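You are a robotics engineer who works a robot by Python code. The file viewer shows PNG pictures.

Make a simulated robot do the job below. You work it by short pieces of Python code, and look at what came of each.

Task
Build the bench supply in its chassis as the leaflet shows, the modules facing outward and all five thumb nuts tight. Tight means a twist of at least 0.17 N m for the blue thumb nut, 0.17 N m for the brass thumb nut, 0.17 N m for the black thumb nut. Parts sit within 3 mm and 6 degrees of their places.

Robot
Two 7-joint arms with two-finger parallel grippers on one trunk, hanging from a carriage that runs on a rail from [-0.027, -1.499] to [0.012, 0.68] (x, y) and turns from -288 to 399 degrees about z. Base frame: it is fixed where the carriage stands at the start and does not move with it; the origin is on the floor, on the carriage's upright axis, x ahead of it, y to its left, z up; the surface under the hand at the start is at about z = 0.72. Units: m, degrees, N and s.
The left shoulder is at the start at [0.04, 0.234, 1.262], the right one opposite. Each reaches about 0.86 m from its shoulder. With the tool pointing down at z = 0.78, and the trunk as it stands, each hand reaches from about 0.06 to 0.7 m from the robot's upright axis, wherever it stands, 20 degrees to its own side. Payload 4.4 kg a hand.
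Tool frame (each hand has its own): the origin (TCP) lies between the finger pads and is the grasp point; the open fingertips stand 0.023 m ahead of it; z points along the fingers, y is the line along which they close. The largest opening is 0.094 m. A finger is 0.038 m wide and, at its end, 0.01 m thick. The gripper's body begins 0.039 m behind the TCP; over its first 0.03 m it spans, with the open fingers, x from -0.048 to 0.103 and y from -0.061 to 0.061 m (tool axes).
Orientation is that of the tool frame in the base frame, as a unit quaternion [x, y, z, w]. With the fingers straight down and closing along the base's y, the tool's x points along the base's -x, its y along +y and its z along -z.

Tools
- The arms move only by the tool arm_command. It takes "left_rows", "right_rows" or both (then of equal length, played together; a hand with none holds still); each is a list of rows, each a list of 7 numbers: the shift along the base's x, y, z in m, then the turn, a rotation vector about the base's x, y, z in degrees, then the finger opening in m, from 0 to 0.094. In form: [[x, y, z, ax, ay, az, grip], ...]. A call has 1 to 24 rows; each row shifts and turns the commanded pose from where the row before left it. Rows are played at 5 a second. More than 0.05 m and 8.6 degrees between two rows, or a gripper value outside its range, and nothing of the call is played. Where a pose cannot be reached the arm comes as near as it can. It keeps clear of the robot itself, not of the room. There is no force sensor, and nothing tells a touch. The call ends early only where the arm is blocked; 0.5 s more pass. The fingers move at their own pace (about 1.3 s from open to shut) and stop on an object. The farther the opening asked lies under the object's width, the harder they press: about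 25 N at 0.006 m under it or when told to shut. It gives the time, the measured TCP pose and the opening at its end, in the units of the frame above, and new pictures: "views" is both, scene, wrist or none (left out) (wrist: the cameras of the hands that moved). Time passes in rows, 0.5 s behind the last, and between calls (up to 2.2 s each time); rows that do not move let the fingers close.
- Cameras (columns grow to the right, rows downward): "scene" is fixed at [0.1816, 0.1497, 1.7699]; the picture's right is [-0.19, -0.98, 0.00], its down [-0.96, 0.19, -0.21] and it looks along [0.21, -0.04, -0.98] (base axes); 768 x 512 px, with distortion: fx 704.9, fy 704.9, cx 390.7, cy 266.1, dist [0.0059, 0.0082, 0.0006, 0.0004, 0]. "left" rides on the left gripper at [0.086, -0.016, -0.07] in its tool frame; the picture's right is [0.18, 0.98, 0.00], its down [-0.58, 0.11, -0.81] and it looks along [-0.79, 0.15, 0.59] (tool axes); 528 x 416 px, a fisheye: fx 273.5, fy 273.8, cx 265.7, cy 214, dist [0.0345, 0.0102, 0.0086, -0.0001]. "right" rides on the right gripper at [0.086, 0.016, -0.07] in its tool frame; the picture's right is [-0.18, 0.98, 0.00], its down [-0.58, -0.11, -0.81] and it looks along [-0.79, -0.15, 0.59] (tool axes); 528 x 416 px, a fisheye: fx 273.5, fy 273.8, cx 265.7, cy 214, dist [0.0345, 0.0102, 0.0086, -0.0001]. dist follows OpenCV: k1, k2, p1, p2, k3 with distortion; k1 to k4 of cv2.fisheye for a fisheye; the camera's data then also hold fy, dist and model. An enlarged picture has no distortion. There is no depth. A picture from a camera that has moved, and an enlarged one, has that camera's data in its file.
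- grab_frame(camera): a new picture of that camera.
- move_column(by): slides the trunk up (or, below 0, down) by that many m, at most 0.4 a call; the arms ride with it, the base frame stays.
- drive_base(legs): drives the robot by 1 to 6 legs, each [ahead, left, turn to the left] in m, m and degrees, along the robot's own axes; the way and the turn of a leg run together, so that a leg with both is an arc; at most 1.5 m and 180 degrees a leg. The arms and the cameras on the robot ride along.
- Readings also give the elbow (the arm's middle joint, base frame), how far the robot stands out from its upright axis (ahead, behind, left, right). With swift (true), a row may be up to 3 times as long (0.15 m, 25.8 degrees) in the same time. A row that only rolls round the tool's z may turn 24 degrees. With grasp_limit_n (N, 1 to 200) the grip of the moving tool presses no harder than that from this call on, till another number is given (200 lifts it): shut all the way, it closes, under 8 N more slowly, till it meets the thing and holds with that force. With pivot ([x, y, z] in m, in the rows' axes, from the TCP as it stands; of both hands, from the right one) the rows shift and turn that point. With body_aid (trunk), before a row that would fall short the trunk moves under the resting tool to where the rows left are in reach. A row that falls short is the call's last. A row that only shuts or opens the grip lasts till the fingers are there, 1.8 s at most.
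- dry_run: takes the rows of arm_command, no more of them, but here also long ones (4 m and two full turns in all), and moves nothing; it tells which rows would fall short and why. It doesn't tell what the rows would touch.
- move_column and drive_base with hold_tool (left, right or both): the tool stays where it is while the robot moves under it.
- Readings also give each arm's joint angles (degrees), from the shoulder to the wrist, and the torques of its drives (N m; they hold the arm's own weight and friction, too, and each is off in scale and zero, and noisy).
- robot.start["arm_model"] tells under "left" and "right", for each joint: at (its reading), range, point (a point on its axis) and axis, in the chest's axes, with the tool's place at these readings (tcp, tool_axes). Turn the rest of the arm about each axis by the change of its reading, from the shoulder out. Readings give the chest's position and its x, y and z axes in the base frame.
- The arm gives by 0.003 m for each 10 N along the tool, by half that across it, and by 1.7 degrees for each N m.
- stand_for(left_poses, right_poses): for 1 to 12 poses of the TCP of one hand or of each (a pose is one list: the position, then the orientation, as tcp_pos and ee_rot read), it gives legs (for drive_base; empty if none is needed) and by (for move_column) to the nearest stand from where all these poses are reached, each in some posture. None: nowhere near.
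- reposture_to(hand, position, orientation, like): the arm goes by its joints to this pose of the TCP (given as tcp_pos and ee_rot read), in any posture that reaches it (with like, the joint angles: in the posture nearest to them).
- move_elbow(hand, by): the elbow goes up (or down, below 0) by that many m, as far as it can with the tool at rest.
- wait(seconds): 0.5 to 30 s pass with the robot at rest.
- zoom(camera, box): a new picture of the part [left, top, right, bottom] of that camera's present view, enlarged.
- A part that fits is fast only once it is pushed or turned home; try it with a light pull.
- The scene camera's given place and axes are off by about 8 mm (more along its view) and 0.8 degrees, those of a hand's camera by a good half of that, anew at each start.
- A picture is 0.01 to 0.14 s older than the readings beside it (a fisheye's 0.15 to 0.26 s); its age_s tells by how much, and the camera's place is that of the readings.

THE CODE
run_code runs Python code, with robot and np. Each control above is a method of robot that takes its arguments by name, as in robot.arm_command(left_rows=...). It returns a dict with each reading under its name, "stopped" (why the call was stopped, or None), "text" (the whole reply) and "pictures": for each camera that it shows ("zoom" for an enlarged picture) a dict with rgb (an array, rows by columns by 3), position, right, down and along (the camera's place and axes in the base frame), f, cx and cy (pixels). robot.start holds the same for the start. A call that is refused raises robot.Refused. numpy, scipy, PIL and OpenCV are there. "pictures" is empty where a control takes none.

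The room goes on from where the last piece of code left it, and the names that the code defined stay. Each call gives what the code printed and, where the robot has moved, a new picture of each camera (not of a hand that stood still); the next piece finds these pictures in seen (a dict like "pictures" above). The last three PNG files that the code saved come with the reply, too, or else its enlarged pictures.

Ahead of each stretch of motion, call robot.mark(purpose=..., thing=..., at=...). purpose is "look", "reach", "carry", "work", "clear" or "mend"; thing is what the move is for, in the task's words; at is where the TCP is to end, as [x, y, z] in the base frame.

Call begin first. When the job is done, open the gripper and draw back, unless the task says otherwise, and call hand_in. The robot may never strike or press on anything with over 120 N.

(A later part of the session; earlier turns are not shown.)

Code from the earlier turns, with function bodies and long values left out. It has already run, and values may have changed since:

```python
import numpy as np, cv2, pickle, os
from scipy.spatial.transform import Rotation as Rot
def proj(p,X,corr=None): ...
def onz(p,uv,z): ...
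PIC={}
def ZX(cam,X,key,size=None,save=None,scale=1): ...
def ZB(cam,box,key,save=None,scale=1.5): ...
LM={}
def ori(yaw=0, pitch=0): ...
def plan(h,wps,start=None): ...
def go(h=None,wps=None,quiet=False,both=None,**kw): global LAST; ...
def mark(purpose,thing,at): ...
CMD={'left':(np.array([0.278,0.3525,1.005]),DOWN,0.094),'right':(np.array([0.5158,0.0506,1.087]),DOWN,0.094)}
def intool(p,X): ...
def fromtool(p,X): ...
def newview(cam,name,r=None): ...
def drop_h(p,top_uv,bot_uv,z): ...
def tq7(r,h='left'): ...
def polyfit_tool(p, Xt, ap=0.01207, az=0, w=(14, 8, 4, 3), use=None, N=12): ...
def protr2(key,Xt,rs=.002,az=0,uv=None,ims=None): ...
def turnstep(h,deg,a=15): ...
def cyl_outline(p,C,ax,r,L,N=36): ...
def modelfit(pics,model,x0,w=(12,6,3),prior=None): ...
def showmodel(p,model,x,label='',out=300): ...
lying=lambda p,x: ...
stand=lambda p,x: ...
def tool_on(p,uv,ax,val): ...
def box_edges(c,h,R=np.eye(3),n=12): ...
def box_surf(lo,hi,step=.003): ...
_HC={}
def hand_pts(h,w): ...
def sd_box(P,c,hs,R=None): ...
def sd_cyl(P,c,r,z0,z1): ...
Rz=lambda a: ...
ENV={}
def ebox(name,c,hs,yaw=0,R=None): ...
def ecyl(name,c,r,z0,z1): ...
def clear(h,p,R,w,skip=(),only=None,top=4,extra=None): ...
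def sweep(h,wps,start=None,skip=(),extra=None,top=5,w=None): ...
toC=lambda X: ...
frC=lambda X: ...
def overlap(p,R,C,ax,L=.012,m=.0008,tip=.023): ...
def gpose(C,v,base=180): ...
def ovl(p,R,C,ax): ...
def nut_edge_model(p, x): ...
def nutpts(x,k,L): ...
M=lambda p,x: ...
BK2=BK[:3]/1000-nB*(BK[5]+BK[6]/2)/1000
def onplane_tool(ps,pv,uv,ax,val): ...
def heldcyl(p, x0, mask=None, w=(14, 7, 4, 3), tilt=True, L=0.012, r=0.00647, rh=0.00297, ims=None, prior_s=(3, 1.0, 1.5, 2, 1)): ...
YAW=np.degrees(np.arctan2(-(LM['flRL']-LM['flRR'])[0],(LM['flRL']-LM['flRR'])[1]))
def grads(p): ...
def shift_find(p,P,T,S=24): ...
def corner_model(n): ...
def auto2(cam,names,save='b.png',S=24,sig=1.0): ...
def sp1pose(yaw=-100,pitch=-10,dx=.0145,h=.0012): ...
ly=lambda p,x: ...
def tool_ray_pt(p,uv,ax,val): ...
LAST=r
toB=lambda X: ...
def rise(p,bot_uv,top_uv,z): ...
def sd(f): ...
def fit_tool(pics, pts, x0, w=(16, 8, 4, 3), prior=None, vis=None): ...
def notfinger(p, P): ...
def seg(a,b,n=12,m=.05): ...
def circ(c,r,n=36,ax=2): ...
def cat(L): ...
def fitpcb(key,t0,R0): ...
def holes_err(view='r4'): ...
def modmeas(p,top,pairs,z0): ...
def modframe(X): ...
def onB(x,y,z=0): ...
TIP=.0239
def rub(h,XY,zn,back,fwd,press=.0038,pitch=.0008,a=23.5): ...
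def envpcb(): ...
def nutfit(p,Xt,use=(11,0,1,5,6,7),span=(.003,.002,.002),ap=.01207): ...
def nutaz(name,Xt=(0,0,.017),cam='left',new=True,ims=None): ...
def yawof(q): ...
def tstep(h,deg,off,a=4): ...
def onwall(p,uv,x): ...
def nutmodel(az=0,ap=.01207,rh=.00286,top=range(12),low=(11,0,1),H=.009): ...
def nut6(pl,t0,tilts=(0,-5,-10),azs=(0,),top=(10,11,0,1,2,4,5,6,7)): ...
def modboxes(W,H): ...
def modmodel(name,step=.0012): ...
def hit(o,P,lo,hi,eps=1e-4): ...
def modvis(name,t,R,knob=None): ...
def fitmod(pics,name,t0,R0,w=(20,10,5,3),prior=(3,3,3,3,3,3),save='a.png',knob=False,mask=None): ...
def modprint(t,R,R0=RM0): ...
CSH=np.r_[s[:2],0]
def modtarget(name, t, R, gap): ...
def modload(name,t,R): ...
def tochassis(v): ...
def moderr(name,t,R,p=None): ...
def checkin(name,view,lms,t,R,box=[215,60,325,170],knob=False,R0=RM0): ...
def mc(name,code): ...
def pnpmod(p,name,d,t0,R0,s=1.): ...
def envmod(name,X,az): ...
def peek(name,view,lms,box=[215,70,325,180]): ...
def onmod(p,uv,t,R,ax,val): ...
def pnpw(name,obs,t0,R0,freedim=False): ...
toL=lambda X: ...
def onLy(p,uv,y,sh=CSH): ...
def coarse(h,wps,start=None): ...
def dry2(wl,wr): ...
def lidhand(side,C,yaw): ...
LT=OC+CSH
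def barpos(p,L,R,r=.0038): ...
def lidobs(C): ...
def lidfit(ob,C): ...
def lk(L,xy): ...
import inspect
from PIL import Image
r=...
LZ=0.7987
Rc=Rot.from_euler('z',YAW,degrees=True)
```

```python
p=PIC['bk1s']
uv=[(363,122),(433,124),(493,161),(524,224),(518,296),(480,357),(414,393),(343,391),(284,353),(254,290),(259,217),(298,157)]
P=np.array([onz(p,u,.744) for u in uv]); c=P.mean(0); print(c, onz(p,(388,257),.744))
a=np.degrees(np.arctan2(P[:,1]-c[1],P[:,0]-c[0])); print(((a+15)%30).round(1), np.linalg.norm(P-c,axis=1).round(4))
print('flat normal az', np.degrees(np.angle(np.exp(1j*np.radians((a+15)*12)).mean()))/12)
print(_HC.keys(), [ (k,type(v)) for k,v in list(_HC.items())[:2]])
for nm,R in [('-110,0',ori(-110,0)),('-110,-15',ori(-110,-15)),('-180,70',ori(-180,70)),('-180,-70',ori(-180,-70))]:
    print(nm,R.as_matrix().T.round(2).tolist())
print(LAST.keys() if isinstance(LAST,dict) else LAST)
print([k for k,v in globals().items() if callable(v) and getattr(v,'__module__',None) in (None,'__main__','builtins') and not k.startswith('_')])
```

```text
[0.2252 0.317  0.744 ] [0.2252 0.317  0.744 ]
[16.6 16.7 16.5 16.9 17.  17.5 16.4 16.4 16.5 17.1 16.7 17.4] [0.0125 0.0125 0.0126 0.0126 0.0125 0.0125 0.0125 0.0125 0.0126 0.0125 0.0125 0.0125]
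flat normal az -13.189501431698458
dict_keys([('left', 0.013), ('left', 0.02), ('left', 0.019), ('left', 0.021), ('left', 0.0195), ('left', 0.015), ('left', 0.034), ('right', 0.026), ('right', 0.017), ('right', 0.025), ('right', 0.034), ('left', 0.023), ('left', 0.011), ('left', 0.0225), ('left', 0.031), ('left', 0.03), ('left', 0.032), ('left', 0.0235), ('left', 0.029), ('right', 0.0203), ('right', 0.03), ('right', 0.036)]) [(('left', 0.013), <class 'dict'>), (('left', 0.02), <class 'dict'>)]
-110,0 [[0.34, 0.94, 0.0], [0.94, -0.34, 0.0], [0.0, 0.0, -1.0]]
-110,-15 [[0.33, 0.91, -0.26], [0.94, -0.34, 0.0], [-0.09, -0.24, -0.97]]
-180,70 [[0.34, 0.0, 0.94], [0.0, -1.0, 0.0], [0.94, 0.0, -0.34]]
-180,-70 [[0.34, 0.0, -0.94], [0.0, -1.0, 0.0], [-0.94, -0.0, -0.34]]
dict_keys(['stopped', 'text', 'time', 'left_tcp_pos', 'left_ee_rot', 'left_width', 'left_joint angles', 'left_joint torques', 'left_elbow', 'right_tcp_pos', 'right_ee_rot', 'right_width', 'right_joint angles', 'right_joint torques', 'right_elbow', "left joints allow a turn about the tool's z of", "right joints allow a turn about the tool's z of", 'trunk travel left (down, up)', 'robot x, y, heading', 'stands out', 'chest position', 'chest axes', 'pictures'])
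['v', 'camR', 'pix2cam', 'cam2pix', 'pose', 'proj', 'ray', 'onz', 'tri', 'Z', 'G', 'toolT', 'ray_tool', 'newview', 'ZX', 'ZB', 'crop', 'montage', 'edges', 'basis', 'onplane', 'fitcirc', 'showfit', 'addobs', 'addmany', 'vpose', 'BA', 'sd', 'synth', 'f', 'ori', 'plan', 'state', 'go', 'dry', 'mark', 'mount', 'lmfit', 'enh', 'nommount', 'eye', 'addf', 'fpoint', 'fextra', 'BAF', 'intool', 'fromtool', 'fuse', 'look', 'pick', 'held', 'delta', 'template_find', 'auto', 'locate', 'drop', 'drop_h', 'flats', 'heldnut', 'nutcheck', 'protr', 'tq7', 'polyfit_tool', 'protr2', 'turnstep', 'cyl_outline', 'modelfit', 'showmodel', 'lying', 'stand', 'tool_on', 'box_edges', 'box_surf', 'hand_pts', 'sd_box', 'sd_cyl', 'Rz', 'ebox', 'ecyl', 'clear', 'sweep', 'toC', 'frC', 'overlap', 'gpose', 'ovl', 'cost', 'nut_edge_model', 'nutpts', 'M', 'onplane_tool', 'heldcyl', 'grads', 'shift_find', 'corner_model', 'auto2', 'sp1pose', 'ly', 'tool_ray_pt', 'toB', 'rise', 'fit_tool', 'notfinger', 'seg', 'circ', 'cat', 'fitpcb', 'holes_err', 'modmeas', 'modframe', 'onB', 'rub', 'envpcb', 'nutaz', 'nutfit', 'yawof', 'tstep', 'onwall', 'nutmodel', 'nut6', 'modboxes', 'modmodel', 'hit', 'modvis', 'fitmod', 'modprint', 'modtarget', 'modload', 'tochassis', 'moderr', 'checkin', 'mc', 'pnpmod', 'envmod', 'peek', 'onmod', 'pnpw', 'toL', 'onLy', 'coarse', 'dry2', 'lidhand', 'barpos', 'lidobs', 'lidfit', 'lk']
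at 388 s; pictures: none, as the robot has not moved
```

```python
H=_HC[('left',0.023)]
for k,v in H.items():
    print(k,v.shape,v.min(0).round(4),v.max(0).round(4))
F=H['finger']
for z0 in (0.0239,.021,.018,.012,.005,-.005,-.02,-.035):
    s=F[abs(F[:,2]-z0)<.0016]
    if len(s): print(z0,s.min(0).round(4),s.max(0).round(4))
def pose7(p,R): return list(map(float,np.r_[p,R.as_quat()]))
Xn=np.array([-.011,0,TIP-.006])
for beta in (60,65,70,75):
  for az in (-45,-30,-15,0,15,30):
    R=ori(-180+az,beta)
    p=np.r_[LM['post2'][:2],LZ+.0185]-R.apply(Xn)
    s=robot.stand_for(left_poses=[pose7(p,R)])
    print(beta,az,clear('left',p,R,.023,top=2),s['text'][:110].replace('\n',' '))
```

```text
finger (5580, 3) [-0.023 -0.026 -0.039] [0.023 0.026 0.024]
body (3678, 3) [-0.048 -0.047 -0.095] [ 0.027  0.047 -0.039]
cam (622, 3) [ 0.03   -0.0352 -0.1   ] [ 0.1204 -0.0004 -0.0601]
wrist (740, 3) [-0.0558 -0.0559 -0.2177] [ 0.056   0.0559 -0.095 ]
0.0239 [-0.019  -0.0215  0.0225] [0.019  0.0215 0.024 ]
0.021 [-0.019  -0.0215  0.0196] [0.019  0.0215 0.0225]
0.018 [-0.019  -0.0215  0.0167] [0.019  0.0215 0.0181]
0.012 [-0.019  -0.0215  0.0108] [0.019  0.0215 0.0123]
0.005 [-0.019  -0.0215  0.0035] [0.019  0.0215 0.0064]
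-0.005 [-0.019  -0.0255 -0.006 ] [ 0.019   0.0255 -0.004 ]
-0.02 [-0.019  -0.0255 -0.02  ] [ 0.019   0.0255 -0.02  ]
-0.035 [-0.023  -0.026  -0.0364] [ 0.023   0.026  -0.0338]
60 -45 [(7.0, 'body', 'hL'), (8.3, 'finger', 'hL')] legs: [] by: 0.0
60 -30 [(8.4, 'finger', 'post2'), (8.5, 'finger', 'lid')] legs: [] by: 0.0
60 -15 [(8.5, 'finger', 'lid'), (8.5, 'finger', 'post2')] legs: [] by: 0.0
60 0 [(8.5, 'finger', 'lid'), (8.6, 'finger', 'post2')] legs: [] by: 0.0
60 15 [(8.5, 'finger', 'lid'), (8.7, 'finger', 'post2')] legs: [] by: 0.0
60 30 [(8.5, 'finger', 'lid'), (8.6, 'finger', 'post2')] legs: [] by: -0.1
65 -45 [(6.1, 'body', 'hL'), (8.2, 'finger', 'hL')] legs: [] by: 0.0
65 -30 [(8.4, 'finger', 'post2'), (8.7, 'finger', 'lid')] legs: [] by: 0.0
65 -15 [(8.5, 'finger', 'post2'), (8.7, 'finger', 'lid')] legs: [] by: 0.0
65 0 [(8.6, 'finger', 'post2'), (8.7, 'finger', 'lid')] legs: [] by: 0.0
65 15 [(8.7, 'finger', 'lid'), (8.7, 'finger', 'post2')] legs: [] by: 0.0
65 30 [(8.6, 'finger', 'post2'), (8.7, 'finger', 'lid')] legs: [] by: -0.1
70 -45 [(5.4, 'body', 'hL'), (5.6, 'body', 'lid')] legs: [] by: 0.0
70 -30 [(8.4, 'finger', 'post2'), (8.9, 'finger', 'lid')] legs: [] by: 0.0
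70 -15 [(8.5, 'finger', 'post2'), (8.9, 'finger', 'lid')] legs: [] by: 0.0
70 0 [(8.6, 'finger', 'post2'), (8.9, 'finger', 'lid')] legs: [] by: 0.0
70 15 [(8.7, 'finger', 'post2'), (8.9, 'finger', 'lid')] legs: [] by: 0.0
70 30 [(8.6, 'finger', 'post2'), (8.9, 'finger', 'lid')] legs: [] by: 0.0
75 -45 [(-0.7, 'body', 'lid'), (1.3, 'body', 'm_blue')] legs: [] by: 0.0
75 -30 [(6.2, 'body', 'm_blue'), (8.4, 'finger', 'post2')] legs: [] by: 0.0
75 -15 [(8.5, 'finger', 'post2'), (9.2, 'finger', 'lid')] legs: [] by: 0.0
75 0 [(8.6, 'finger', 'post2'), (9.2, 'finger', 'lid')] legs: [] by: 0.0
75 15 [(8.7, 'finger', 'post2'), (9.2, 'finger', 'lid')] legs: [] by: 0.0
75 30 [(4.4, 'body', 'm_black'), (7.6, 'body', 'lid')] legs: [] by: 0.0
at 388 s; pictures: scene
```

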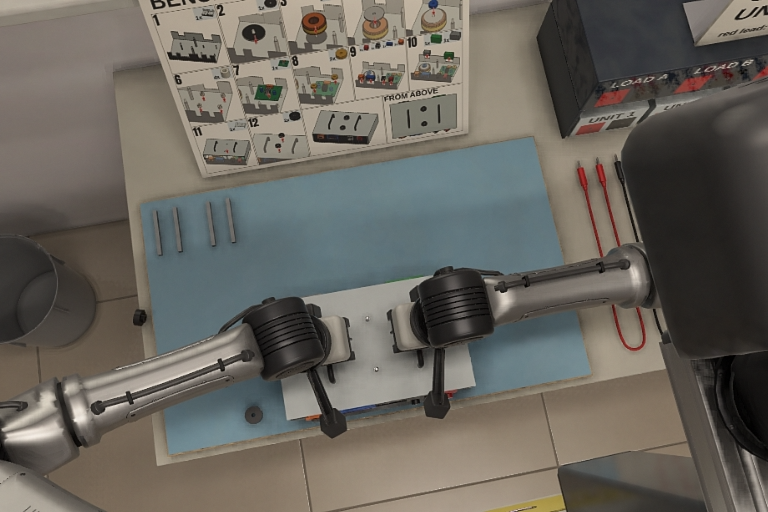

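```python
print(BK2, LAST['left_joint angles'], LAST["left joints allow a turn about the tool's z of"])
pL,RL0,_=CMD['left']; pR,RR0,_=CMD['right']
B1=np.array([.2252,.3170,.744]); Y1=-73.2
up=lambda R,d: -R.apply([0,0,d])
P1=np.r_[LM['post1'][:2],LZ]; P2=np.r_[LM['post2'][:2],LZ]
C2=np.array([.3977,.460,.7305])
for al,be,az in ((15,75,0),(15,75,-15),(20,70,-15),(10,75,-15)):
    Rp=ori(-110,-al); pp=C2-Rp.apply(Xn)
    Rq=ori(-180+az,be); pq=P2+[0,0,.0185]-Rq.apply(Xn)
    w=[dict(p=pL+up(RL0,.04),g=.028),dict(p=B1+[0,0,.11],R=ori(Y1)),dict(p=B1+[0,0,.0175]),dict(p=B1+[0,0,.12]),dict(p=P1+[0,0,.06]),
       dict(p=P1+[0,0,.09],R=ori(-110)),dict(p=pp+[0,0,.08],R=Rp),dict(p=pp),dict(p=pp+[0,0,.12]),dict(p=np.array([.27,.27,.90]),R=ori(-155,35)),dict(p=pq+[0,0,.05],R=Rq),dict(p=pq)]
    wr=[dict(p=pR+up(RR0,.04),g=.028),dict(p=np.array([.27,-.14,.93]),R=ori(50))]+[dict(d=[0,0,0],n=1)]*10
    try:
        rows=coarse('left',w); rr=coarse('right',wr)
        print(len(rows),len(rr))
        n=max(len(rows),len(rr))
        print(al,be,az,robot.dry_run(left_rows=rows,right_rows=rr)['text'][:900])
    except Exception as e: print('ERR',e)
```

```text
[0.3977 0.46   0.7296] [47.4, 56.5, -95.6, 128.2, 47.5, -62.7, 77.0] [280.0, -180.0]
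12 12
15 75 0 left hand would fall short: row 10, 11 (row 10: joint 4 at its end (1 is at the shoulder); short by 0.011 m and 3.0 degrees; another posture of the arm reaches the last pose; with body_aid the robot looks for a place from which the rows are in reach)
12 12
15 75 -15 left hand would fall short: row 10, 11 (row 10: joint 4 at its end (1 is at the shoulder); short by 0.011 m and 3.0 degrees; another posture of the arm reaches the last pose; with body_aid the robot looks for a place from which the rows are in reach)
12 12
20 70 -15 left hand would fall short: row 10, 11 (row 10: joint 4 at its end (1 is at the shoulder); short by 0.011 m and 3.0 degrees; another posture of the arm reaches the last pose; with body_aid the robot looks for a place from which the rows are in reach)
12 12
10 75 -15 left hand would fall short: row 10, 11 (row 10: joint 4 at its end (1 is at the shoulder); short by 0.011 m and 3.0 degrees; another posture of the arm reaches the last pose; with body_aid the robot looks for a place from which the rows are in reach)
at 388 s; pictures: scene
```

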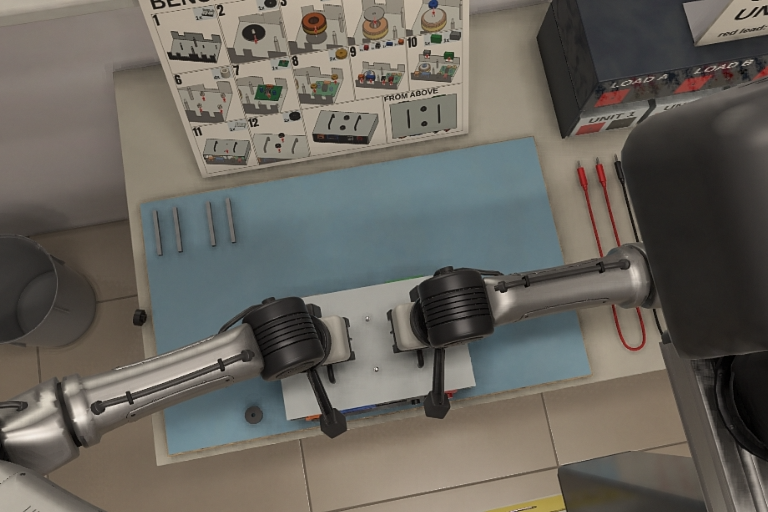

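```python
print(LAST['trunk travel left (down, up)'])
wl=[dict(g=.028,n=1),dict(p=pL+up(RL0,.035),n=2),dict(p=np.array([.262,.262,.885]),R=Rot.from_rotvec([0,0,0])*ori(-35),g=.034,n=5),dict(p=np.r_[B1[:2]+[0,.002],.85],R=ori(Y1),n=5),dict(p=B1+[0,0,.0175+.028],n=3),dict(d=[0,0,0],n=1)]
wr=[dict(g=.028,n=1),dict(p=pR+up(RR0,.035),n=2),dict(p=np.array([.275,-.03,.905]),R=ori(20),n=5),dict(p=np.array([.265,-.13,.93]),R=ori(50),n=5),dict(d=[0,0,0],n=3),dict(d=[0,0,0],n=1)]
for h,w in (('left',wl),('right',wr)):
    pl_=plan(h,w); print(type(pl_),len(pl_), len(pl_[0]))
    print(sweep(h,w,w=.028))
print(np.array(plan('left',wl)[0]).round(3))
```

```text
[-0.399, 0.371]
<class 'tuple'> 2 17
[(7.6, 'finger', 'hL', 0), (11.2, 'finger', 'lid', 0), (20.9, 'finger', 'bluenut', 0), (23.0, 'finger', 'bk1', 15), (28.8, 'finger', 'front', 15)] rows 17
None
<class 'tuple'> 2 17
[(7.3, 'finger', 'hR', 0), (7.9, 'finger', 'lid', 0), (33.5, 'finger', 'sink', 0), (35.3, 'finger', 'post1', 0), (36.1, 'finger', 'post2', 0)] rows 17
None
[[ 0.     0.     0.     0.     0.     0.     0.028]
 [ 0.     0.004  0.017  0.     0.     0.     0.028]
 [ 0.     0.004  0.017  0.     0.     0.     0.028]
 [-0.005  0.011  0.002  2.315 -0.754 -6.756  0.034]
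 [-0.005  0.011  0.002  2.315 -0.754 -6.756  0.034]
 [-0.005  0.011  0.002  2.315 -0.754 -6.756  0.034]
 [-0.005  0.011  0.002  2.315 -0.754 -6.756  0.034]
 [-0.005  0.011  0.002  2.315 -0.754 -6.756  0.034]
 [-0.007  0.011 -0.007 -0.    -0.    -7.64   0.034]
 [-0.007  0.011 -0.007 -0.    -0.    -7.64   0.034]
 [-0.007  0.011 -0.007 -0.    -0.    -7.64   0.034]
 [-0.007  0.011 -0.007 -0.    -0.    -7.64   0.034]
 [-0.007  0.011 -0.007 -0.    -0.    -7.64   0.034]
 [ 0.    -0.001 -0.02   0.     0.     0.     0.034]
 [ 0.    -0.001 -0.02   0.     0.     0.     0.034]
 [ 0.    -0.001 -0.02   0.     0.     0.     0.034]
 [ 0.     0.     0.     0.     0.     0.     0.034]]
at 388 s; pictures: none, as the robot has not moved
```

```python
mark('clear','lid',[.262,.262,.885])
r=go(both=(wl[:3],wr[:3])) if False else None
import dis
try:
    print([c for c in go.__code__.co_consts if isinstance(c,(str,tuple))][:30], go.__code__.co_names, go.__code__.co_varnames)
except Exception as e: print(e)
dis.dis(go)
```

```text
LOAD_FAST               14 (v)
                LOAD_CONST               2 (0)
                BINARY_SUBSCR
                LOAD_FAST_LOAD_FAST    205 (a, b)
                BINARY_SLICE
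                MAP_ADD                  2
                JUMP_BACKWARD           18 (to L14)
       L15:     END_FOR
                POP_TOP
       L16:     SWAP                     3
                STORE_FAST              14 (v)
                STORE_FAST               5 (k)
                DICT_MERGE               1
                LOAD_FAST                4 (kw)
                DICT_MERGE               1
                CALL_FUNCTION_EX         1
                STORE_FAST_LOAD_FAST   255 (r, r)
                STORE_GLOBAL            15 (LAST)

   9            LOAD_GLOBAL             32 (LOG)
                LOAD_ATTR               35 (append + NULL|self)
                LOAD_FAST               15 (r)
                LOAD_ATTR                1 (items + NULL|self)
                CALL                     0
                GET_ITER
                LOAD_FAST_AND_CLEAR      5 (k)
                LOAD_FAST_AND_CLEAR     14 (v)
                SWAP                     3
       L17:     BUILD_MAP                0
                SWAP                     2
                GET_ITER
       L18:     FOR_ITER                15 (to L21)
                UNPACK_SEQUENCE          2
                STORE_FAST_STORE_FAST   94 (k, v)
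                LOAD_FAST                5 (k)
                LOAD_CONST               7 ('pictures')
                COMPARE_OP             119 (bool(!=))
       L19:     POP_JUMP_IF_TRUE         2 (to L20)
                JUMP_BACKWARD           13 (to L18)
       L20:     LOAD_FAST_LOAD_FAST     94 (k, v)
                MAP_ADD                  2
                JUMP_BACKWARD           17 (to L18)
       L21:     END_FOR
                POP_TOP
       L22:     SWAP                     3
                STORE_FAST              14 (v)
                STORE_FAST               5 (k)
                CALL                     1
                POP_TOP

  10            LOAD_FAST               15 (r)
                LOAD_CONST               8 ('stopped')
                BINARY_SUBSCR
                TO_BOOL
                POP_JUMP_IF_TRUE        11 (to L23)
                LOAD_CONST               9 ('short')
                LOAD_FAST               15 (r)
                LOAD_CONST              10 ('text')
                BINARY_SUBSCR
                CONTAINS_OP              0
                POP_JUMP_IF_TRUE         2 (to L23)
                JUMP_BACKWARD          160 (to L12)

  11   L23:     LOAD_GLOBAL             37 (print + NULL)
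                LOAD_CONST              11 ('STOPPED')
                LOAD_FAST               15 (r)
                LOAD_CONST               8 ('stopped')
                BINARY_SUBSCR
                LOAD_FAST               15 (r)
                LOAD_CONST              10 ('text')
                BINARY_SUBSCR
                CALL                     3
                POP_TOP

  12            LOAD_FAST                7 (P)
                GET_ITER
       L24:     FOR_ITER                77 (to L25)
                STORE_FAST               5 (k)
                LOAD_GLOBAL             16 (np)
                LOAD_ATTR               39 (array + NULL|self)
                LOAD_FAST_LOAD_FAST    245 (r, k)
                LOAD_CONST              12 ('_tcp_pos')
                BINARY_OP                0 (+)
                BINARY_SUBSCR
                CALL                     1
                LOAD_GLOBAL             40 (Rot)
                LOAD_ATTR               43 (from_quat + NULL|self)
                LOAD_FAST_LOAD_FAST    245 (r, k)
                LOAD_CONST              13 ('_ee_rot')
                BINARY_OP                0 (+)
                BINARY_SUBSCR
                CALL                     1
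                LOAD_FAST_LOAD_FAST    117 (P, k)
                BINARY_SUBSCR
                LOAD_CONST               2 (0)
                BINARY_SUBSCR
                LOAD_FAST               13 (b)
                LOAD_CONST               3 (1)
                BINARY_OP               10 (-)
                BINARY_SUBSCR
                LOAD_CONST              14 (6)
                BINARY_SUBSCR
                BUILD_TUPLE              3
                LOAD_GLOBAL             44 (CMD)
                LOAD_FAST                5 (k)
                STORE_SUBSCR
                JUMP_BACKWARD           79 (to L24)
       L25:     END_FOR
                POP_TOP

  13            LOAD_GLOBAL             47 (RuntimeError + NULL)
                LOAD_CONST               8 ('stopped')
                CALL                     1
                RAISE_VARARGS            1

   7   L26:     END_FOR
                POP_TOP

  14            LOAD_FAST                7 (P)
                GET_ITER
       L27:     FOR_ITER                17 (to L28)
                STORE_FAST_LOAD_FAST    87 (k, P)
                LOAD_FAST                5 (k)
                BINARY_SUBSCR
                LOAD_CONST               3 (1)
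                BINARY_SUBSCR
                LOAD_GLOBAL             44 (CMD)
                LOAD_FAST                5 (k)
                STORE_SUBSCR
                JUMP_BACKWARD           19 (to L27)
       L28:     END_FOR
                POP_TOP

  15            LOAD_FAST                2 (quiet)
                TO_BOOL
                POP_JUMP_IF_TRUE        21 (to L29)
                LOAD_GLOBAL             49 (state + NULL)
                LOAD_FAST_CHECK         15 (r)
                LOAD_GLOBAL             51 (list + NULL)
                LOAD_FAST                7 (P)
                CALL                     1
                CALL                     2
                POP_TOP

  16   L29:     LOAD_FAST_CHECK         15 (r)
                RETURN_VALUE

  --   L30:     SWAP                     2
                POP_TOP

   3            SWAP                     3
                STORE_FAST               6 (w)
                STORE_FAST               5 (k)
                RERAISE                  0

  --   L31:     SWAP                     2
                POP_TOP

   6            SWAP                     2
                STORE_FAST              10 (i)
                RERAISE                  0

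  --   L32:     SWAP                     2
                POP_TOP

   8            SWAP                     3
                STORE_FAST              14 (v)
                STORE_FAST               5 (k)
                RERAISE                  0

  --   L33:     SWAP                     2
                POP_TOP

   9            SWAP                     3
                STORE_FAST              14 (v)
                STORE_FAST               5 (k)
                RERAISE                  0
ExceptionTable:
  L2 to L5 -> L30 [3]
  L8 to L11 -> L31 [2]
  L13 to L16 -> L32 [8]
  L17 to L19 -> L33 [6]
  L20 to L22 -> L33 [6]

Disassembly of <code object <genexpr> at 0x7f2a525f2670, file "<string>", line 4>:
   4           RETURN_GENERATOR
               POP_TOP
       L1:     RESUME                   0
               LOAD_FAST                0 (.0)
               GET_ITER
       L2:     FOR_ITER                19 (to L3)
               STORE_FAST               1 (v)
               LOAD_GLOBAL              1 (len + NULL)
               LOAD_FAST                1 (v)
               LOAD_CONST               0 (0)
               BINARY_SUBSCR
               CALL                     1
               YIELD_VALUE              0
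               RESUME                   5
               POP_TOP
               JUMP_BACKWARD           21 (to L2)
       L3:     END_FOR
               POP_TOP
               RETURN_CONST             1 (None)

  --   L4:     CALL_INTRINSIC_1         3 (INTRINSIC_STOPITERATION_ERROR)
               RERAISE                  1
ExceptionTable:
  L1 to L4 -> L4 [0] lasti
at 388 s; pictures: none, as the robot has not moved
```

```python
mark('clear','lid',[.285,.205,.872])
r=go(both={'left':wl[:2],'right':wr[:2]},quiet=True)
mark('reach','black thumb nut',list(B1+[0,0,.0175]))
r=go(both={'left':wl[2:],'right':wr[2:]})
print(CMD['left'][0],CMD['right'][0])
```

```text
left t=393.0 tcp [0.2253 0.3157 0.7851] err mm [ 0.1 -1.3 -4.4] deg [-0.21  0.3  -0.13] w 0.0347 
   q [50.8, 67.3, -114.1, 125.9, 34.3, -57.0, 6.6] tq [9.45, 9.06, 4.4, 4.04, 0.07, -0.03, 0.06]
right t=393.0 tcp [ 0.2628 -0.1297  0.9314] err mm [-2.2  0.3  1.4] deg [ 0.31  0.15 -0.1 ] w 0.0275 
   q [54.4, 41.0, -91.8, 140.2, 53.5, -94.2, 48.3] tq [12.81, 3.71, 5.34, 5.26, 0.24, 0.0, 0.06]
[0.2252 0.317  0.7895] [ 0.265 -0.13   0.93 ]
at 393 s; pictures: scene, right, left
```

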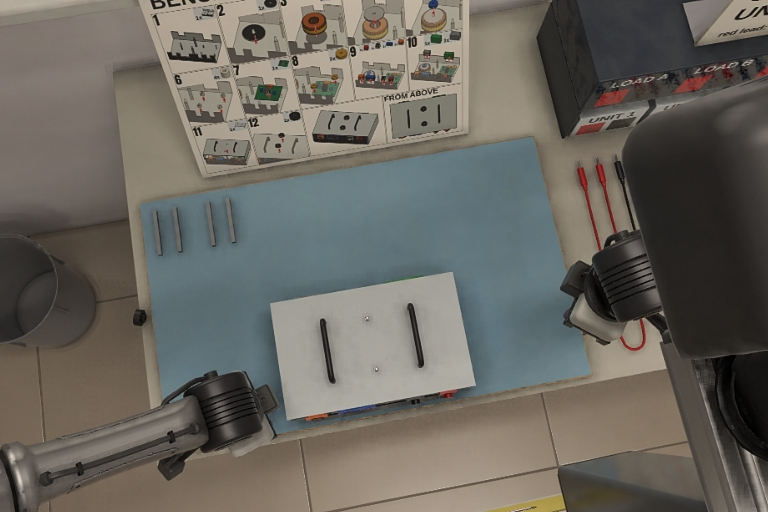

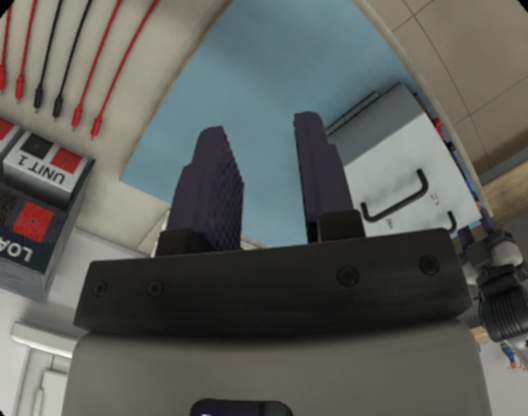

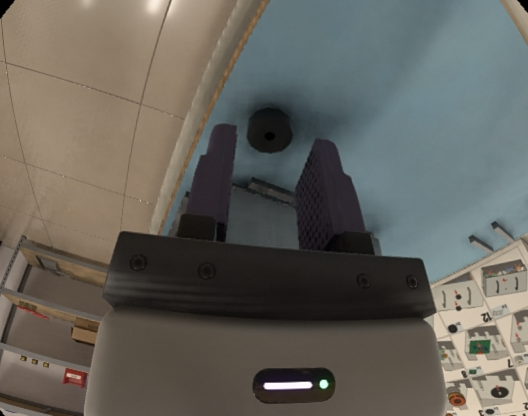

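```python
newview('left','l91')
p=ZX('left',B1,'n1',size=75,save='a.png')
p=PIC['n1']
Xt=intool(p,B1); print('prior in tool',Xt)
print(nutfit(p,Xt))
print(nut6(p,Xt,tilts=(0,),azs=(0,)))
```

```text
prior in tool [0.0016 0.0008 0.0408]
{'t': array([0.0017, 0.0001, 0.0409]), 'az': np.float64(-0.06816477185727891), 'uv': array([250.524 , 274.9711]), 'E': array([[166.8006, 159.9083],
       [174.7997, 157.362 ],
       [182.8319, 154.848 ],
       [190.8312, 152.153 ],
       [198.9487, 149.7637],
       [207.0288, 147.1788],
       [215.3137, 145.1782],
       [223.3256, 142.2219],
       [231.508 , 139.7385],
       [248.3206, 138.8397],
       [256.7781, 140.4544],
       [265.2665, 141.8081],
       [273.7559, 143.0796],
       [282.1817, 144.6572],
       [290.593 , 146.2452],
       [299.071 , 147.3591],
       [307.4747, 148.8434],
       [315.8697, 150.3039],
       [330.4567, 156.6562],
       [336.6759, 161.5604],
       [342.8337, 166.4775],
       [349.0376, 171.2709],
       [355.1252, 176.148 ],
       [361.3153, 180.8309],
       [367.3816, 185.6079],
       [373.3601, 190.4335],
       [379.4106, 195.1053],
       [324.7243, 376.887 ],
       [317.465 , 378.8878],
       [310.214 , 380.8527],
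       [302.963 , 382.75  ],
       [295.7329, 384.6583],
       [288.5517, 386.6823],
       [281.3344, 388.5048],
       [274.1685, 390.4531],
       [267.0027, 392.3354],
       [252.4904, 392.8756],
       [245.0971, 391.9047],
       [237.6871, 390.9824],
       [230.2821, 389.961 ],
       [222.897 , 388.7364],
       [215.486 , 387.6245],
       [208.0542, 386.5898],
       [200.6138, 385.5475],
       [193.1698, 384.4641],
       [179.9434, 379.4425],
       [174.1062, 375.559 ],
       [168.2466, 371.6515],
       [162.3062, 367.809 ],
       [156.3479, 363.9348],
       [150.3218, 360.1047],
       [144.2856, 356.2303],
       [138.2718, 352.2613],
       [132.2323, 348.271 ]]), 'p': {'position': array([0.1851, 0.3935, 0.8548]), 'right': array([ 0.8893,  0.4573, -0.0057]), 'down': array([ 0.2737, -0.5221,  0.8078]), 'along': array([ 0.3665, -0.7199, -0.5895]), 'f': 1760.8, 'cx': 222.9, 'cy': 786.5, 'age_s': 0.199, 'rgb': array([[[ 86, 104, 109],
        [ 87, 104, 109],
        [ 87, 104, 108],
        ...,
        [ 72,  88,  94],
        [ 71,  87,  93],
        [ 70,  86,  92]],

       [[ 88, 105, 111],
        [ 88, 105, 110],
        [ 89, 105, 110],
        ...,
        [ 71,  87,  93],
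        [ 69,  86,  92],
        [ 70,  86,  92]],

       [[ 89, 106, 111],
        [ 90, 106, 111],
        [ 89, 105, 110],
        ...,
        [ 71,  87,  94],
        [ 72,  88,  95],
        [ 71,  86,  93]],

       ...,

       [[ 40,  38,  46],
        [ 44,  42,  50],
        [ 45,  43,  51],
        ...,
        [ 41,  36,  41],
        [ 39,  35,  40],
        [ 40,  36,  41]],

       [[ 42,  40,  47],
        [ 45,  43,  51],
        [ 45,  43,  51],
        ...,
        [ 41,  36,  41],
        [ 40,  35,  41],
        [ 39,  35,  40]],

       [[ 43,  41,  46],
        [ 46,  42,  49],
        [ 45,  42,  50],
        ...,
        [ 40,  36,  41],
        [ 41,  37,  42],
        [ 38,  35,  40]]], shape=(528, 528, 3), dtype=uint8), 'cam': 'left', 'view': 'l91', '_s': array([[[ 87.0411, 104.4136, 109.5569],
        [ 87.2996, 104.3755, 109.249 ],
        [ 87.36  , 104.1866, 108.6817],
        ...,
        [ 71.358 ,  87.4294,  93.5079],
        [ 70.7263,  86.8296,  92.8926],
        [ 70.286 ,  86.3365,  92.3966]],

       [[ 87.8713, 104.947 , 110.1303],
        [ 88.0438, 104.8694, 109.823 ],
        [ 87.9342, 104.5855, 109.1929],
        ...,
        [ 71.3771,  87.4881,  93.8011],
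        [ 70.7675,  86.8762,  93.1582],
        [ 70.4329,  86.4047,  92.6664]],

       [[ 88.5716, 105.3949, 110.2789],
        [ 88.7066, 105.3466, 110.174 ],
        [ 88.5069, 105.0649, 109.7381],
        ...,
        [ 71.8816,  88.0692,  94.7125],
        [ 71.2905,  87.3857,  93.9597],
        [ 70.9223,  86.808 ,  93.297 ]],

       ...,

       [[ 41.3467,  39.3005,  47.162 ],
        [ 42.6006,  40.4863,  48.6131],
        [ 43.4865,  41.1616,  49.6532],
        ...,
        [ 39.9826,  35.5086,  40.689 ],
        [ 39.9844,  35.7528,  40.8295],
        [ 39.7237,  35.8031,  40.7219]],

       [[ 42.7659,  40.569 ,  47.6806],
        [ 43.8356,  41.4707,  49.0486],
        [ 44.3937,  41.8359,  49.9496],
        ...,
        [ 40.344 ,  35.8897,  40.9972],
        [ 39.9461,  35.6963,  40.8559],
        [ 39.4239,  35.4871,  40.574 ]],

       [[ 43.5697,  41.1465,  47.54  ],
        [ 44.4807,  41.7283,  48.8591],
        [ 44.9071,  41.918 ,  49.8698],
        ...,
        [ 40.4762,  36.2302,  41.2628],
        [ 39.9228,  35.8916,  41.0079],
        [ 39.1878,  35.4917,  40.5765]]], shape=(528, 528, 3))}, 'res': np.float64(0.11861609015351537)}
nut [ 1.8354  0.0311 40.6653] [-0.2857  0.1156 -0.2397] 0.06849477149154942
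(array([0.0018, 0.    , 0.0407]), array([[ 1.    ,  0.0042,  0.002 ],
       [-0.0042,  1.    ,  0.005 ],
       [-0.002 , -0.005 ,  1.    ]]))
at 393 s; pictures: a.png
```

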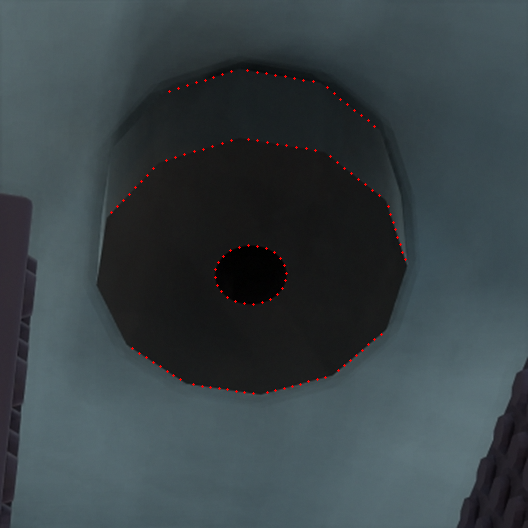

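```python
Rl=CMD['left'][1]
d=Rl.apply([.0018,0,.0407-.0172])
r=go('left',[dict(d=d,n=2),dict(d=[0,0,0],n=1),dict(g=.014,n=1)])
newview('left','l92')
ZX('left',fromtool(PIC['n1'],[0,0,.0407]),'n2',size=90,save='a.png'); p=PIC['n2']
t,Rn=nut6(p,np.array([0,0,.0172]),tilts=(0,),azs=(0,))
```

```text
left t=394.4 tcp [0.2252 0.3173 0.7606] err mm [ 0.5 -1.4 -5.4] deg [-0.21  0.3  -0.13] w 0.0231 
   q [48.6, 65.4, -114.1, 122.0, 32.9, -54.5, 7.1] tq [9.62, 8.41, 4.2, 3.8, -0.01, 0.08, 0.03]
nut [-0.8173  0.0634 16.8053] [ 0.3143  0.2563 -0.071 ] 0.054100667067491184
at 394 s; pictures: scene, left, a.png
```

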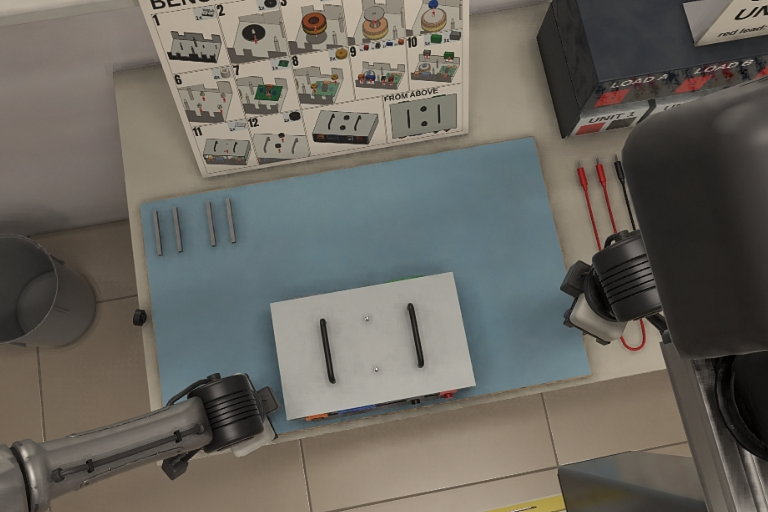

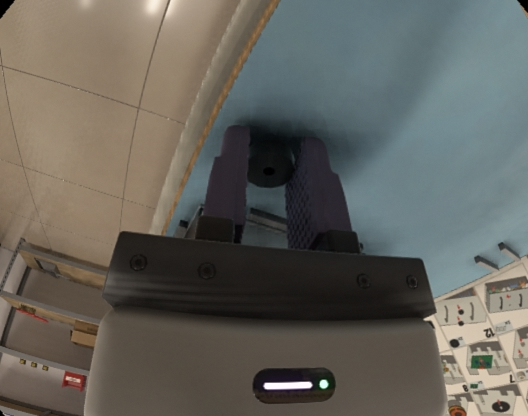

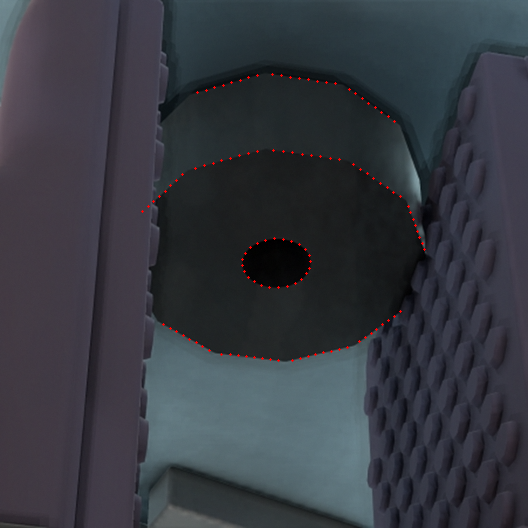

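```python
HN=t.copy()
for nm in ('post1','post2'):
    ZX('scene',LM[nm]+CSH,nm+'s',size=20,save=nm+'.png')
    print(nm, LM[nm], proj(PIC[nm+'s'],LM[nm]+CSH), proj(PIC[nm+'s'],LM[nm]))
OFF=np.array(LAST['left_tcp_pos'])-CMD['left'][0]; print(OFF)
OFF=np.array([.0002,-.0013,-.0045])
Rh=ori(-13)
ph=LM['post1']+CSH+[0,0,.010+.013]-Rh.apply(HN)-OFF
w=[dict(d=[0,0,.05],n=2),dict(p=np.array([.245,.285,.885]),R=ori(-58),n=3),dict(p=np.r_[ph[:2]+[-.004,.012],.885],R=Rh,n=6),dict(p=ph,n=2),dict(d=[0,0,0],n=1)]
nl=box_surf([-.013,-.012,.0168],[.012,.012,.030])
sweep('left',w,skip=('bk1',),extra=nl,w=.023)
print(ph)
```

```text
post1 [0.3174 0.1347 0.813 ] [[388.9741 251.4311]] [[382.9202 256.9886]]
post2 [0.2478 0.1358 0.8128] [[378.1483 257.4107]] [[372.0195 263.1493]]
[ 0.0005 -0.0014 -0.0054]
[(16.3, 'load', 'post1', 12), (18.4, 'load', 'mat', 0), (20.0, 'load', 'wood', 0), (23.8, 'finger', 'lid', 2), (23.8, 'finger', 'post1', 12)] rows 14
[0.3168 0.1355 0.8573]
at 394 s; pictures: post1.png, post2.png
```

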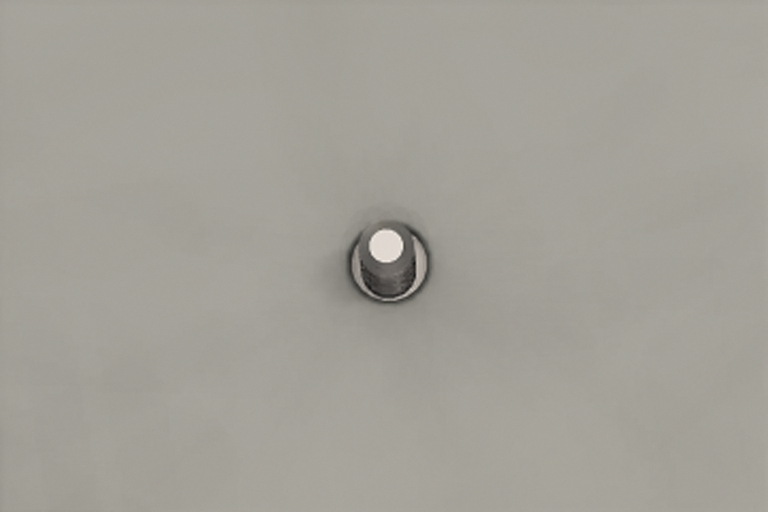

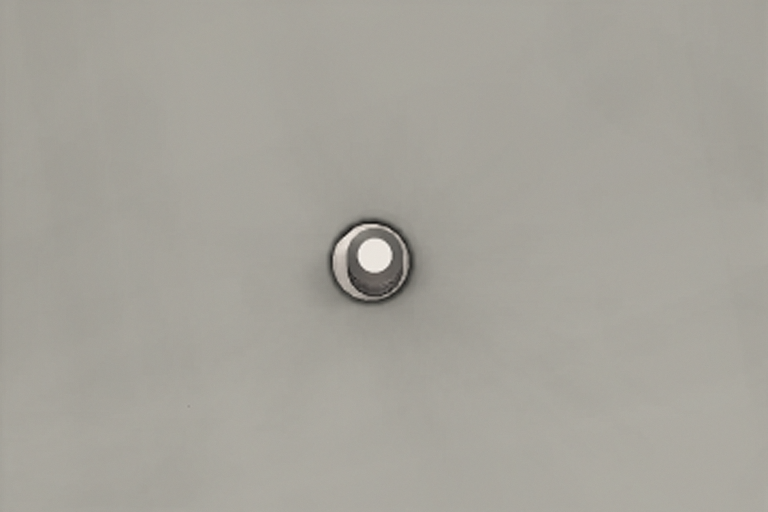

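```python
PT1=onz(PIC['post1s'],(386,245.5),.8128); PT2=onz(PIC['post2s'],(374.5,255.5),.8128); print(PT1,PT2,np.linalg.norm(PT1-PT2))
ph=PT1+[0,0,.010+.013]-Rh.apply(HN)-OFF
w=[dict(d=[0,0,.05],n=2),dict(p=np.array([.245,.285,.885]),R=ori(-58),n=3),dict(p=np.r_[ph[:2]+[-.004,.012],.885],R=Rh,n=6),dict(p=ph,n=2),dict(d=[0,0,0],n=1)]
mark('carry','black thumb nut',list(np.r_[PT1[:2],LZ+.033]))
r=go('left',w)
newview('left','l93')
ZX('left',PT1+[0,0,.008],'n3',size=100); p=PIC['n3']
t,Rn=nut6(p,HN,tilts=(0,),azs=(0,))
ZX('left',PT1+[0,0,-.004],'p1l',size=45,save='b.png')
ZX('left',PT2+[0,0,-.004],'p2l',size=60,save='c.png')
print(proj(PIC['p1l'],PT1),proj(PIC['p1l'],np.r_[PT1[:2],LZ]),proj(PIC['p2l'],PT2),proj(PIC['p2l'],np.r_[PT2[:2],LZ]))
```

```text
[0.3184 0.1342 0.8128] [0.2484 0.1355 0.8128] 0.06998274440589691
left t=397.4 tcp [0.3183 0.1348 0.8514] err mm [ 0.9 -0.8 -5.7] deg [-0.14 -0.21 -0.21] w 0.0231 
   q [52.5, 40.6, -95.1, 124.2, 49.4, -82.7, 74.3] tq [15.24, 4.37, 6.18, 3.91, -0.03, 0.17, 0.04]
nut [-0.8501  0.0814 16.8056] [ 0.2348  0.2621 -0.1146] 0.0494555449770141
[[266.2427 300.7341]] [[265.6738 180.3104]] [[266.4879  31.4466]] [[267.6403 -29.8911]]
at 397 s; pictures: scene, left, a.png, b.png, c.png
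```

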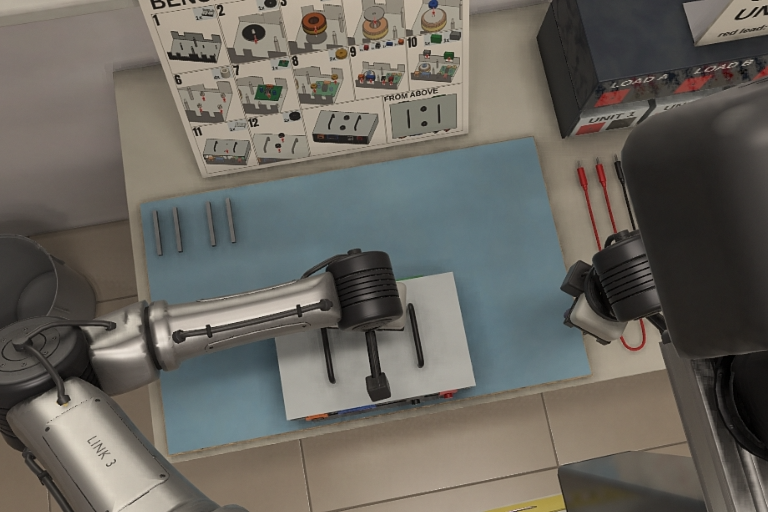

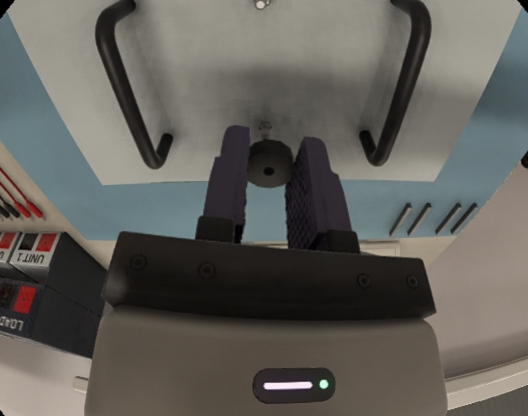

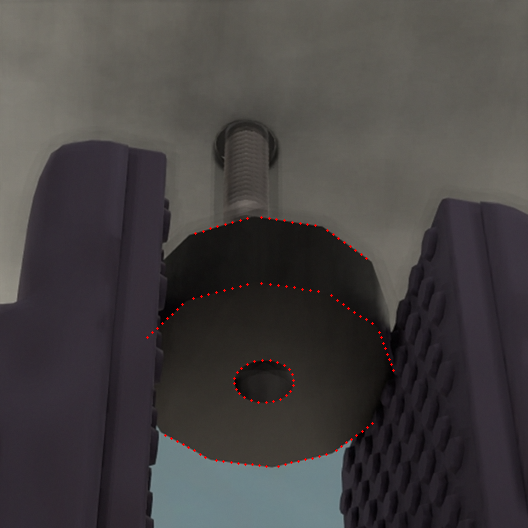

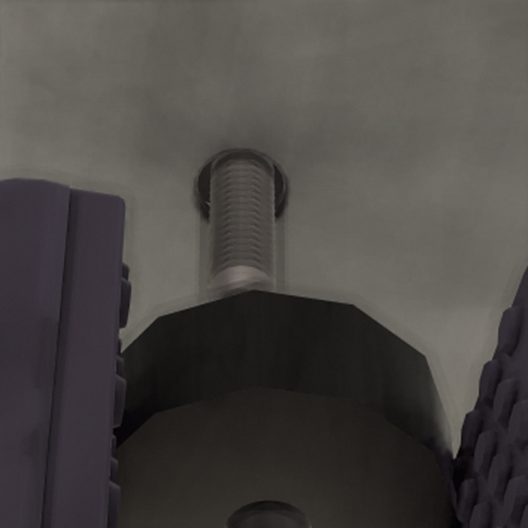

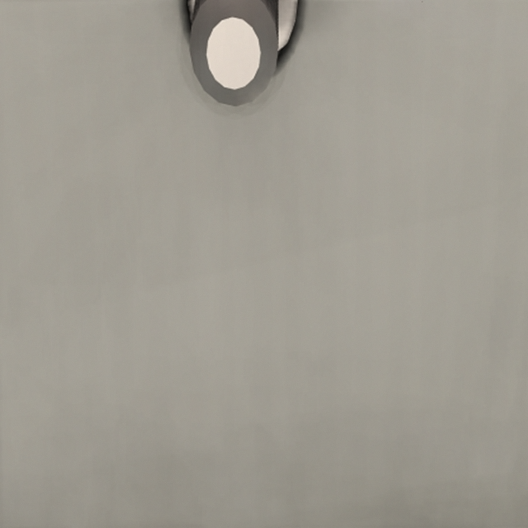

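```python
from scipy.optimize import least_squares
def fitshift(obs):
    f=lambda s: np.concatenate([(proj(PIC[k],X+s)[0]-np.array(uv))/PIC[k]['f']*1000 for k,X,uv in obs])
    s=least_squares(f,np.zeros(3),x_scale=1e-3); print('shift mm',(s.x*1e3).round(2),'res mrad',s.fun.round(2)); return s.x
q=PIC['p1s'] if 'p1s' in PIC else None
H1=onz(PIC['post1s'],(388.5,262),LZ); print('hole1-post1',(H1-PT1)[:2]*1e3)
s=fitshift([('p2l',PT2,(234,53)),('p1l',np.r_[H1[:2],LZ],(242.5,188))])
Pt=intool(PIC['p1l'],PT1+s); Pb=intool(PIC['p1l'],np.r_[PT1[:2],LZ]+s)
print('post top in tool',Pt*1e3,'base',Pb*1e3,'nut top',t*1e3)
print('boss bottom', (t+Rn@[0,0,.013])*1e3)
```

```text
hole1-post1 [ 0.5503 -0.1122]
shift mm [ 1.08 -1.83 -1.42] res mrad [ 0.38 -0.01 -0.66  0.02]
post top in tool [-1.3501 -1.6288 40.473 ] base [-1.3101 -1.5995 54.5729] nut top [-0.8501  0.0814 16.8056]
boss bottom [-0.7907  0.0281 29.8053]
at 397 s; pictures: none, as the robot has not moved
```

```python
Rl=CMD['left'][1]
r=go('left',[dict(d=Rl.apply([-.00056,-.00166,.0075]),n=1),dict(d=[0,0,0],n=1)])
newview('left','l94')
ZX('left',PT1+[0,0,-.004],'p1l',size=45,save='b.png')
ZB('left',[235,0,285,40],'p2l',save='c.png')
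print(proj(PIC['p1l'],np.r_[H1[:2],LZ]+s),proj(PIC['p2l'],PT2+s))
```

```text
left t=398.0 tcp [0.3172 0.1315 0.8451] err mm [-0.3 -2.4 -4.5] deg [-0.25 -0.2  -0.21] w 0.023 
   q [51.9, 40.3, -95.3, 123.3, 48.8, -82.1, 74.0] tq [15.31, 3.4, 6.35, 3.36, -0.01, 0.17, -0.05]
[[237.745  187.7561]] [[472.8173 247.8998]]
at 398 s; pictures: scene, left, b.png, c.png
```

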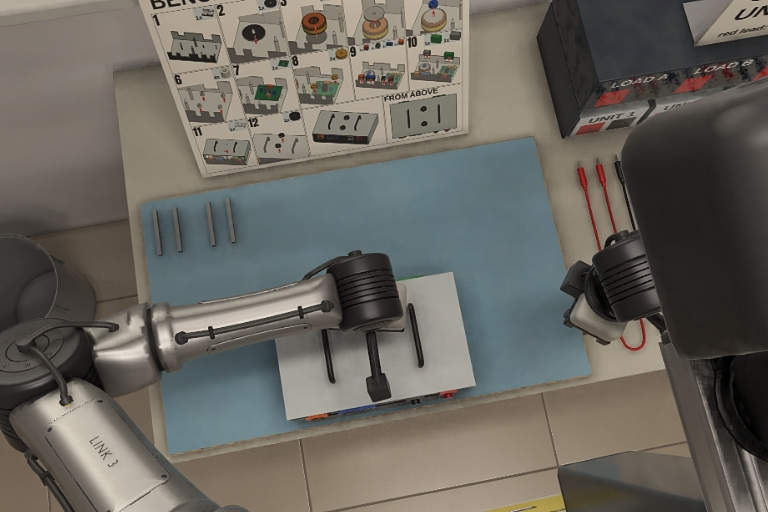

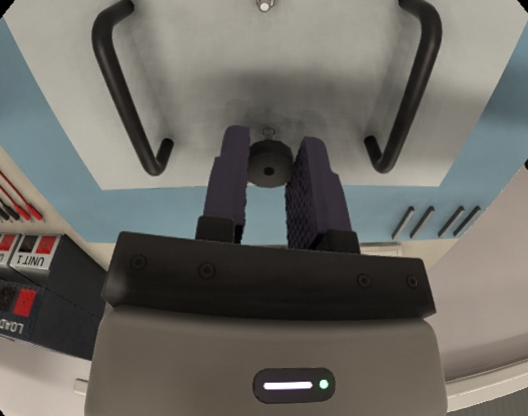

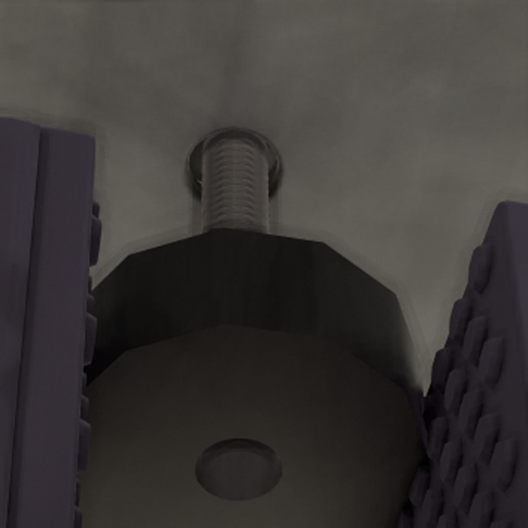

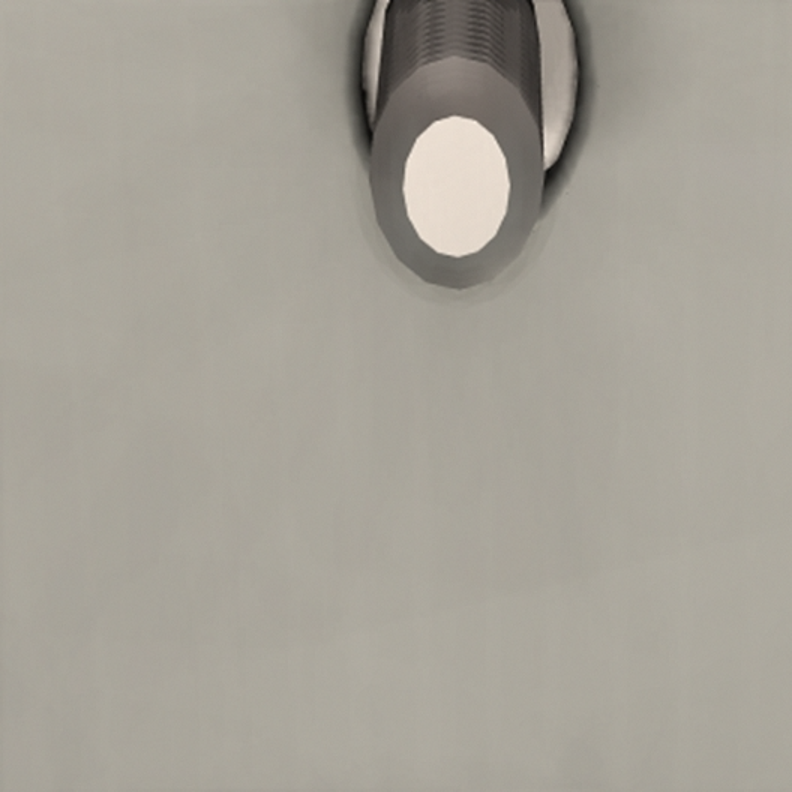

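```python
print(PIC['p2l']['rgb'].shape)
s=fitshift([('p2l',PT2,(457,186)),('p1l',np.r_[H1[:2],LZ],(235.5,167))])
Pt=intool(PIC['p1l'],PT1+s); Pb=intool(PIC['p1l'],np.r_[PT1[:2],LZ]+s)
print('post top in tool',Pt*1e3,'base',Pb*1e3,'nut top',t*1e3)
```

```text
(792, 792, 3)
shift mm [-0.05 -2.17 -2.43] res mrad [ 0.78 -0.02 -1.39  0.03]
post top in tool [-0.7819 -0.1193 35.0059] base [-0.7284 -0.0826 49.1057] nut top [-0.8501  0.0814 16.8056]
at 398 s; pictures: none, as the robot has not moved
```

```python
r=go('left',[dict(d=[0,0,-.008],n=2),dict(d=[0,0,-.0078],n=2),dict(d=[0,0,0],n=1)])
newview('left','l95')
ZX('left',PT1+[0,0,-.002],'n4',size=100); p=PIC['n4']
t,Rn=nut6(p,HN,tilts=(0,),azs=(0,))
ZB('left',[235,0,295,50],'p2l',save='c.png')
print(np.array(plan('left',[dict(spin=-92,off=[-.00085,0,.0168],keep=True,d=[0,0,-.0002],a=23.5)])[0]).round(5))
print(r["left joints allow a turn about the tool's z of"])
```

```text
left t=399.0 tcp [0.3186 0.1336 0.8333] err mm [ 1.1 -0.3 -0.5] deg [ 0.1  -0.13 -0.33] w 0.0228 
   q [50.9, 39.7, -95.7, 121.4, 47.7, -81.0, 73.4] tq [13.92, 3.41, 5.44, 1.93, -0.49, 0.74, 0.02]
nut [ 0.0208  0.0661 16.5882] [0.0087 0.3233 3.3136] 0.1570325095043964
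[[  0.0001   0.0003  -0.0001  -0.      -0.     -23.       0.014 ]
 [  0.0003   0.0002  -0.0001   0.       0.     -23.       0.014 ]
 [  0.0003   0.0001  -0.0001   0.      -0.     -23.       0.014 ]
 [  0.0003  -0.      -0.0001   0.       0.     -23.       0.014 ]]
[280.0, -180.0]
at 399 s; pictures: scene, left, a.png, c.png
```

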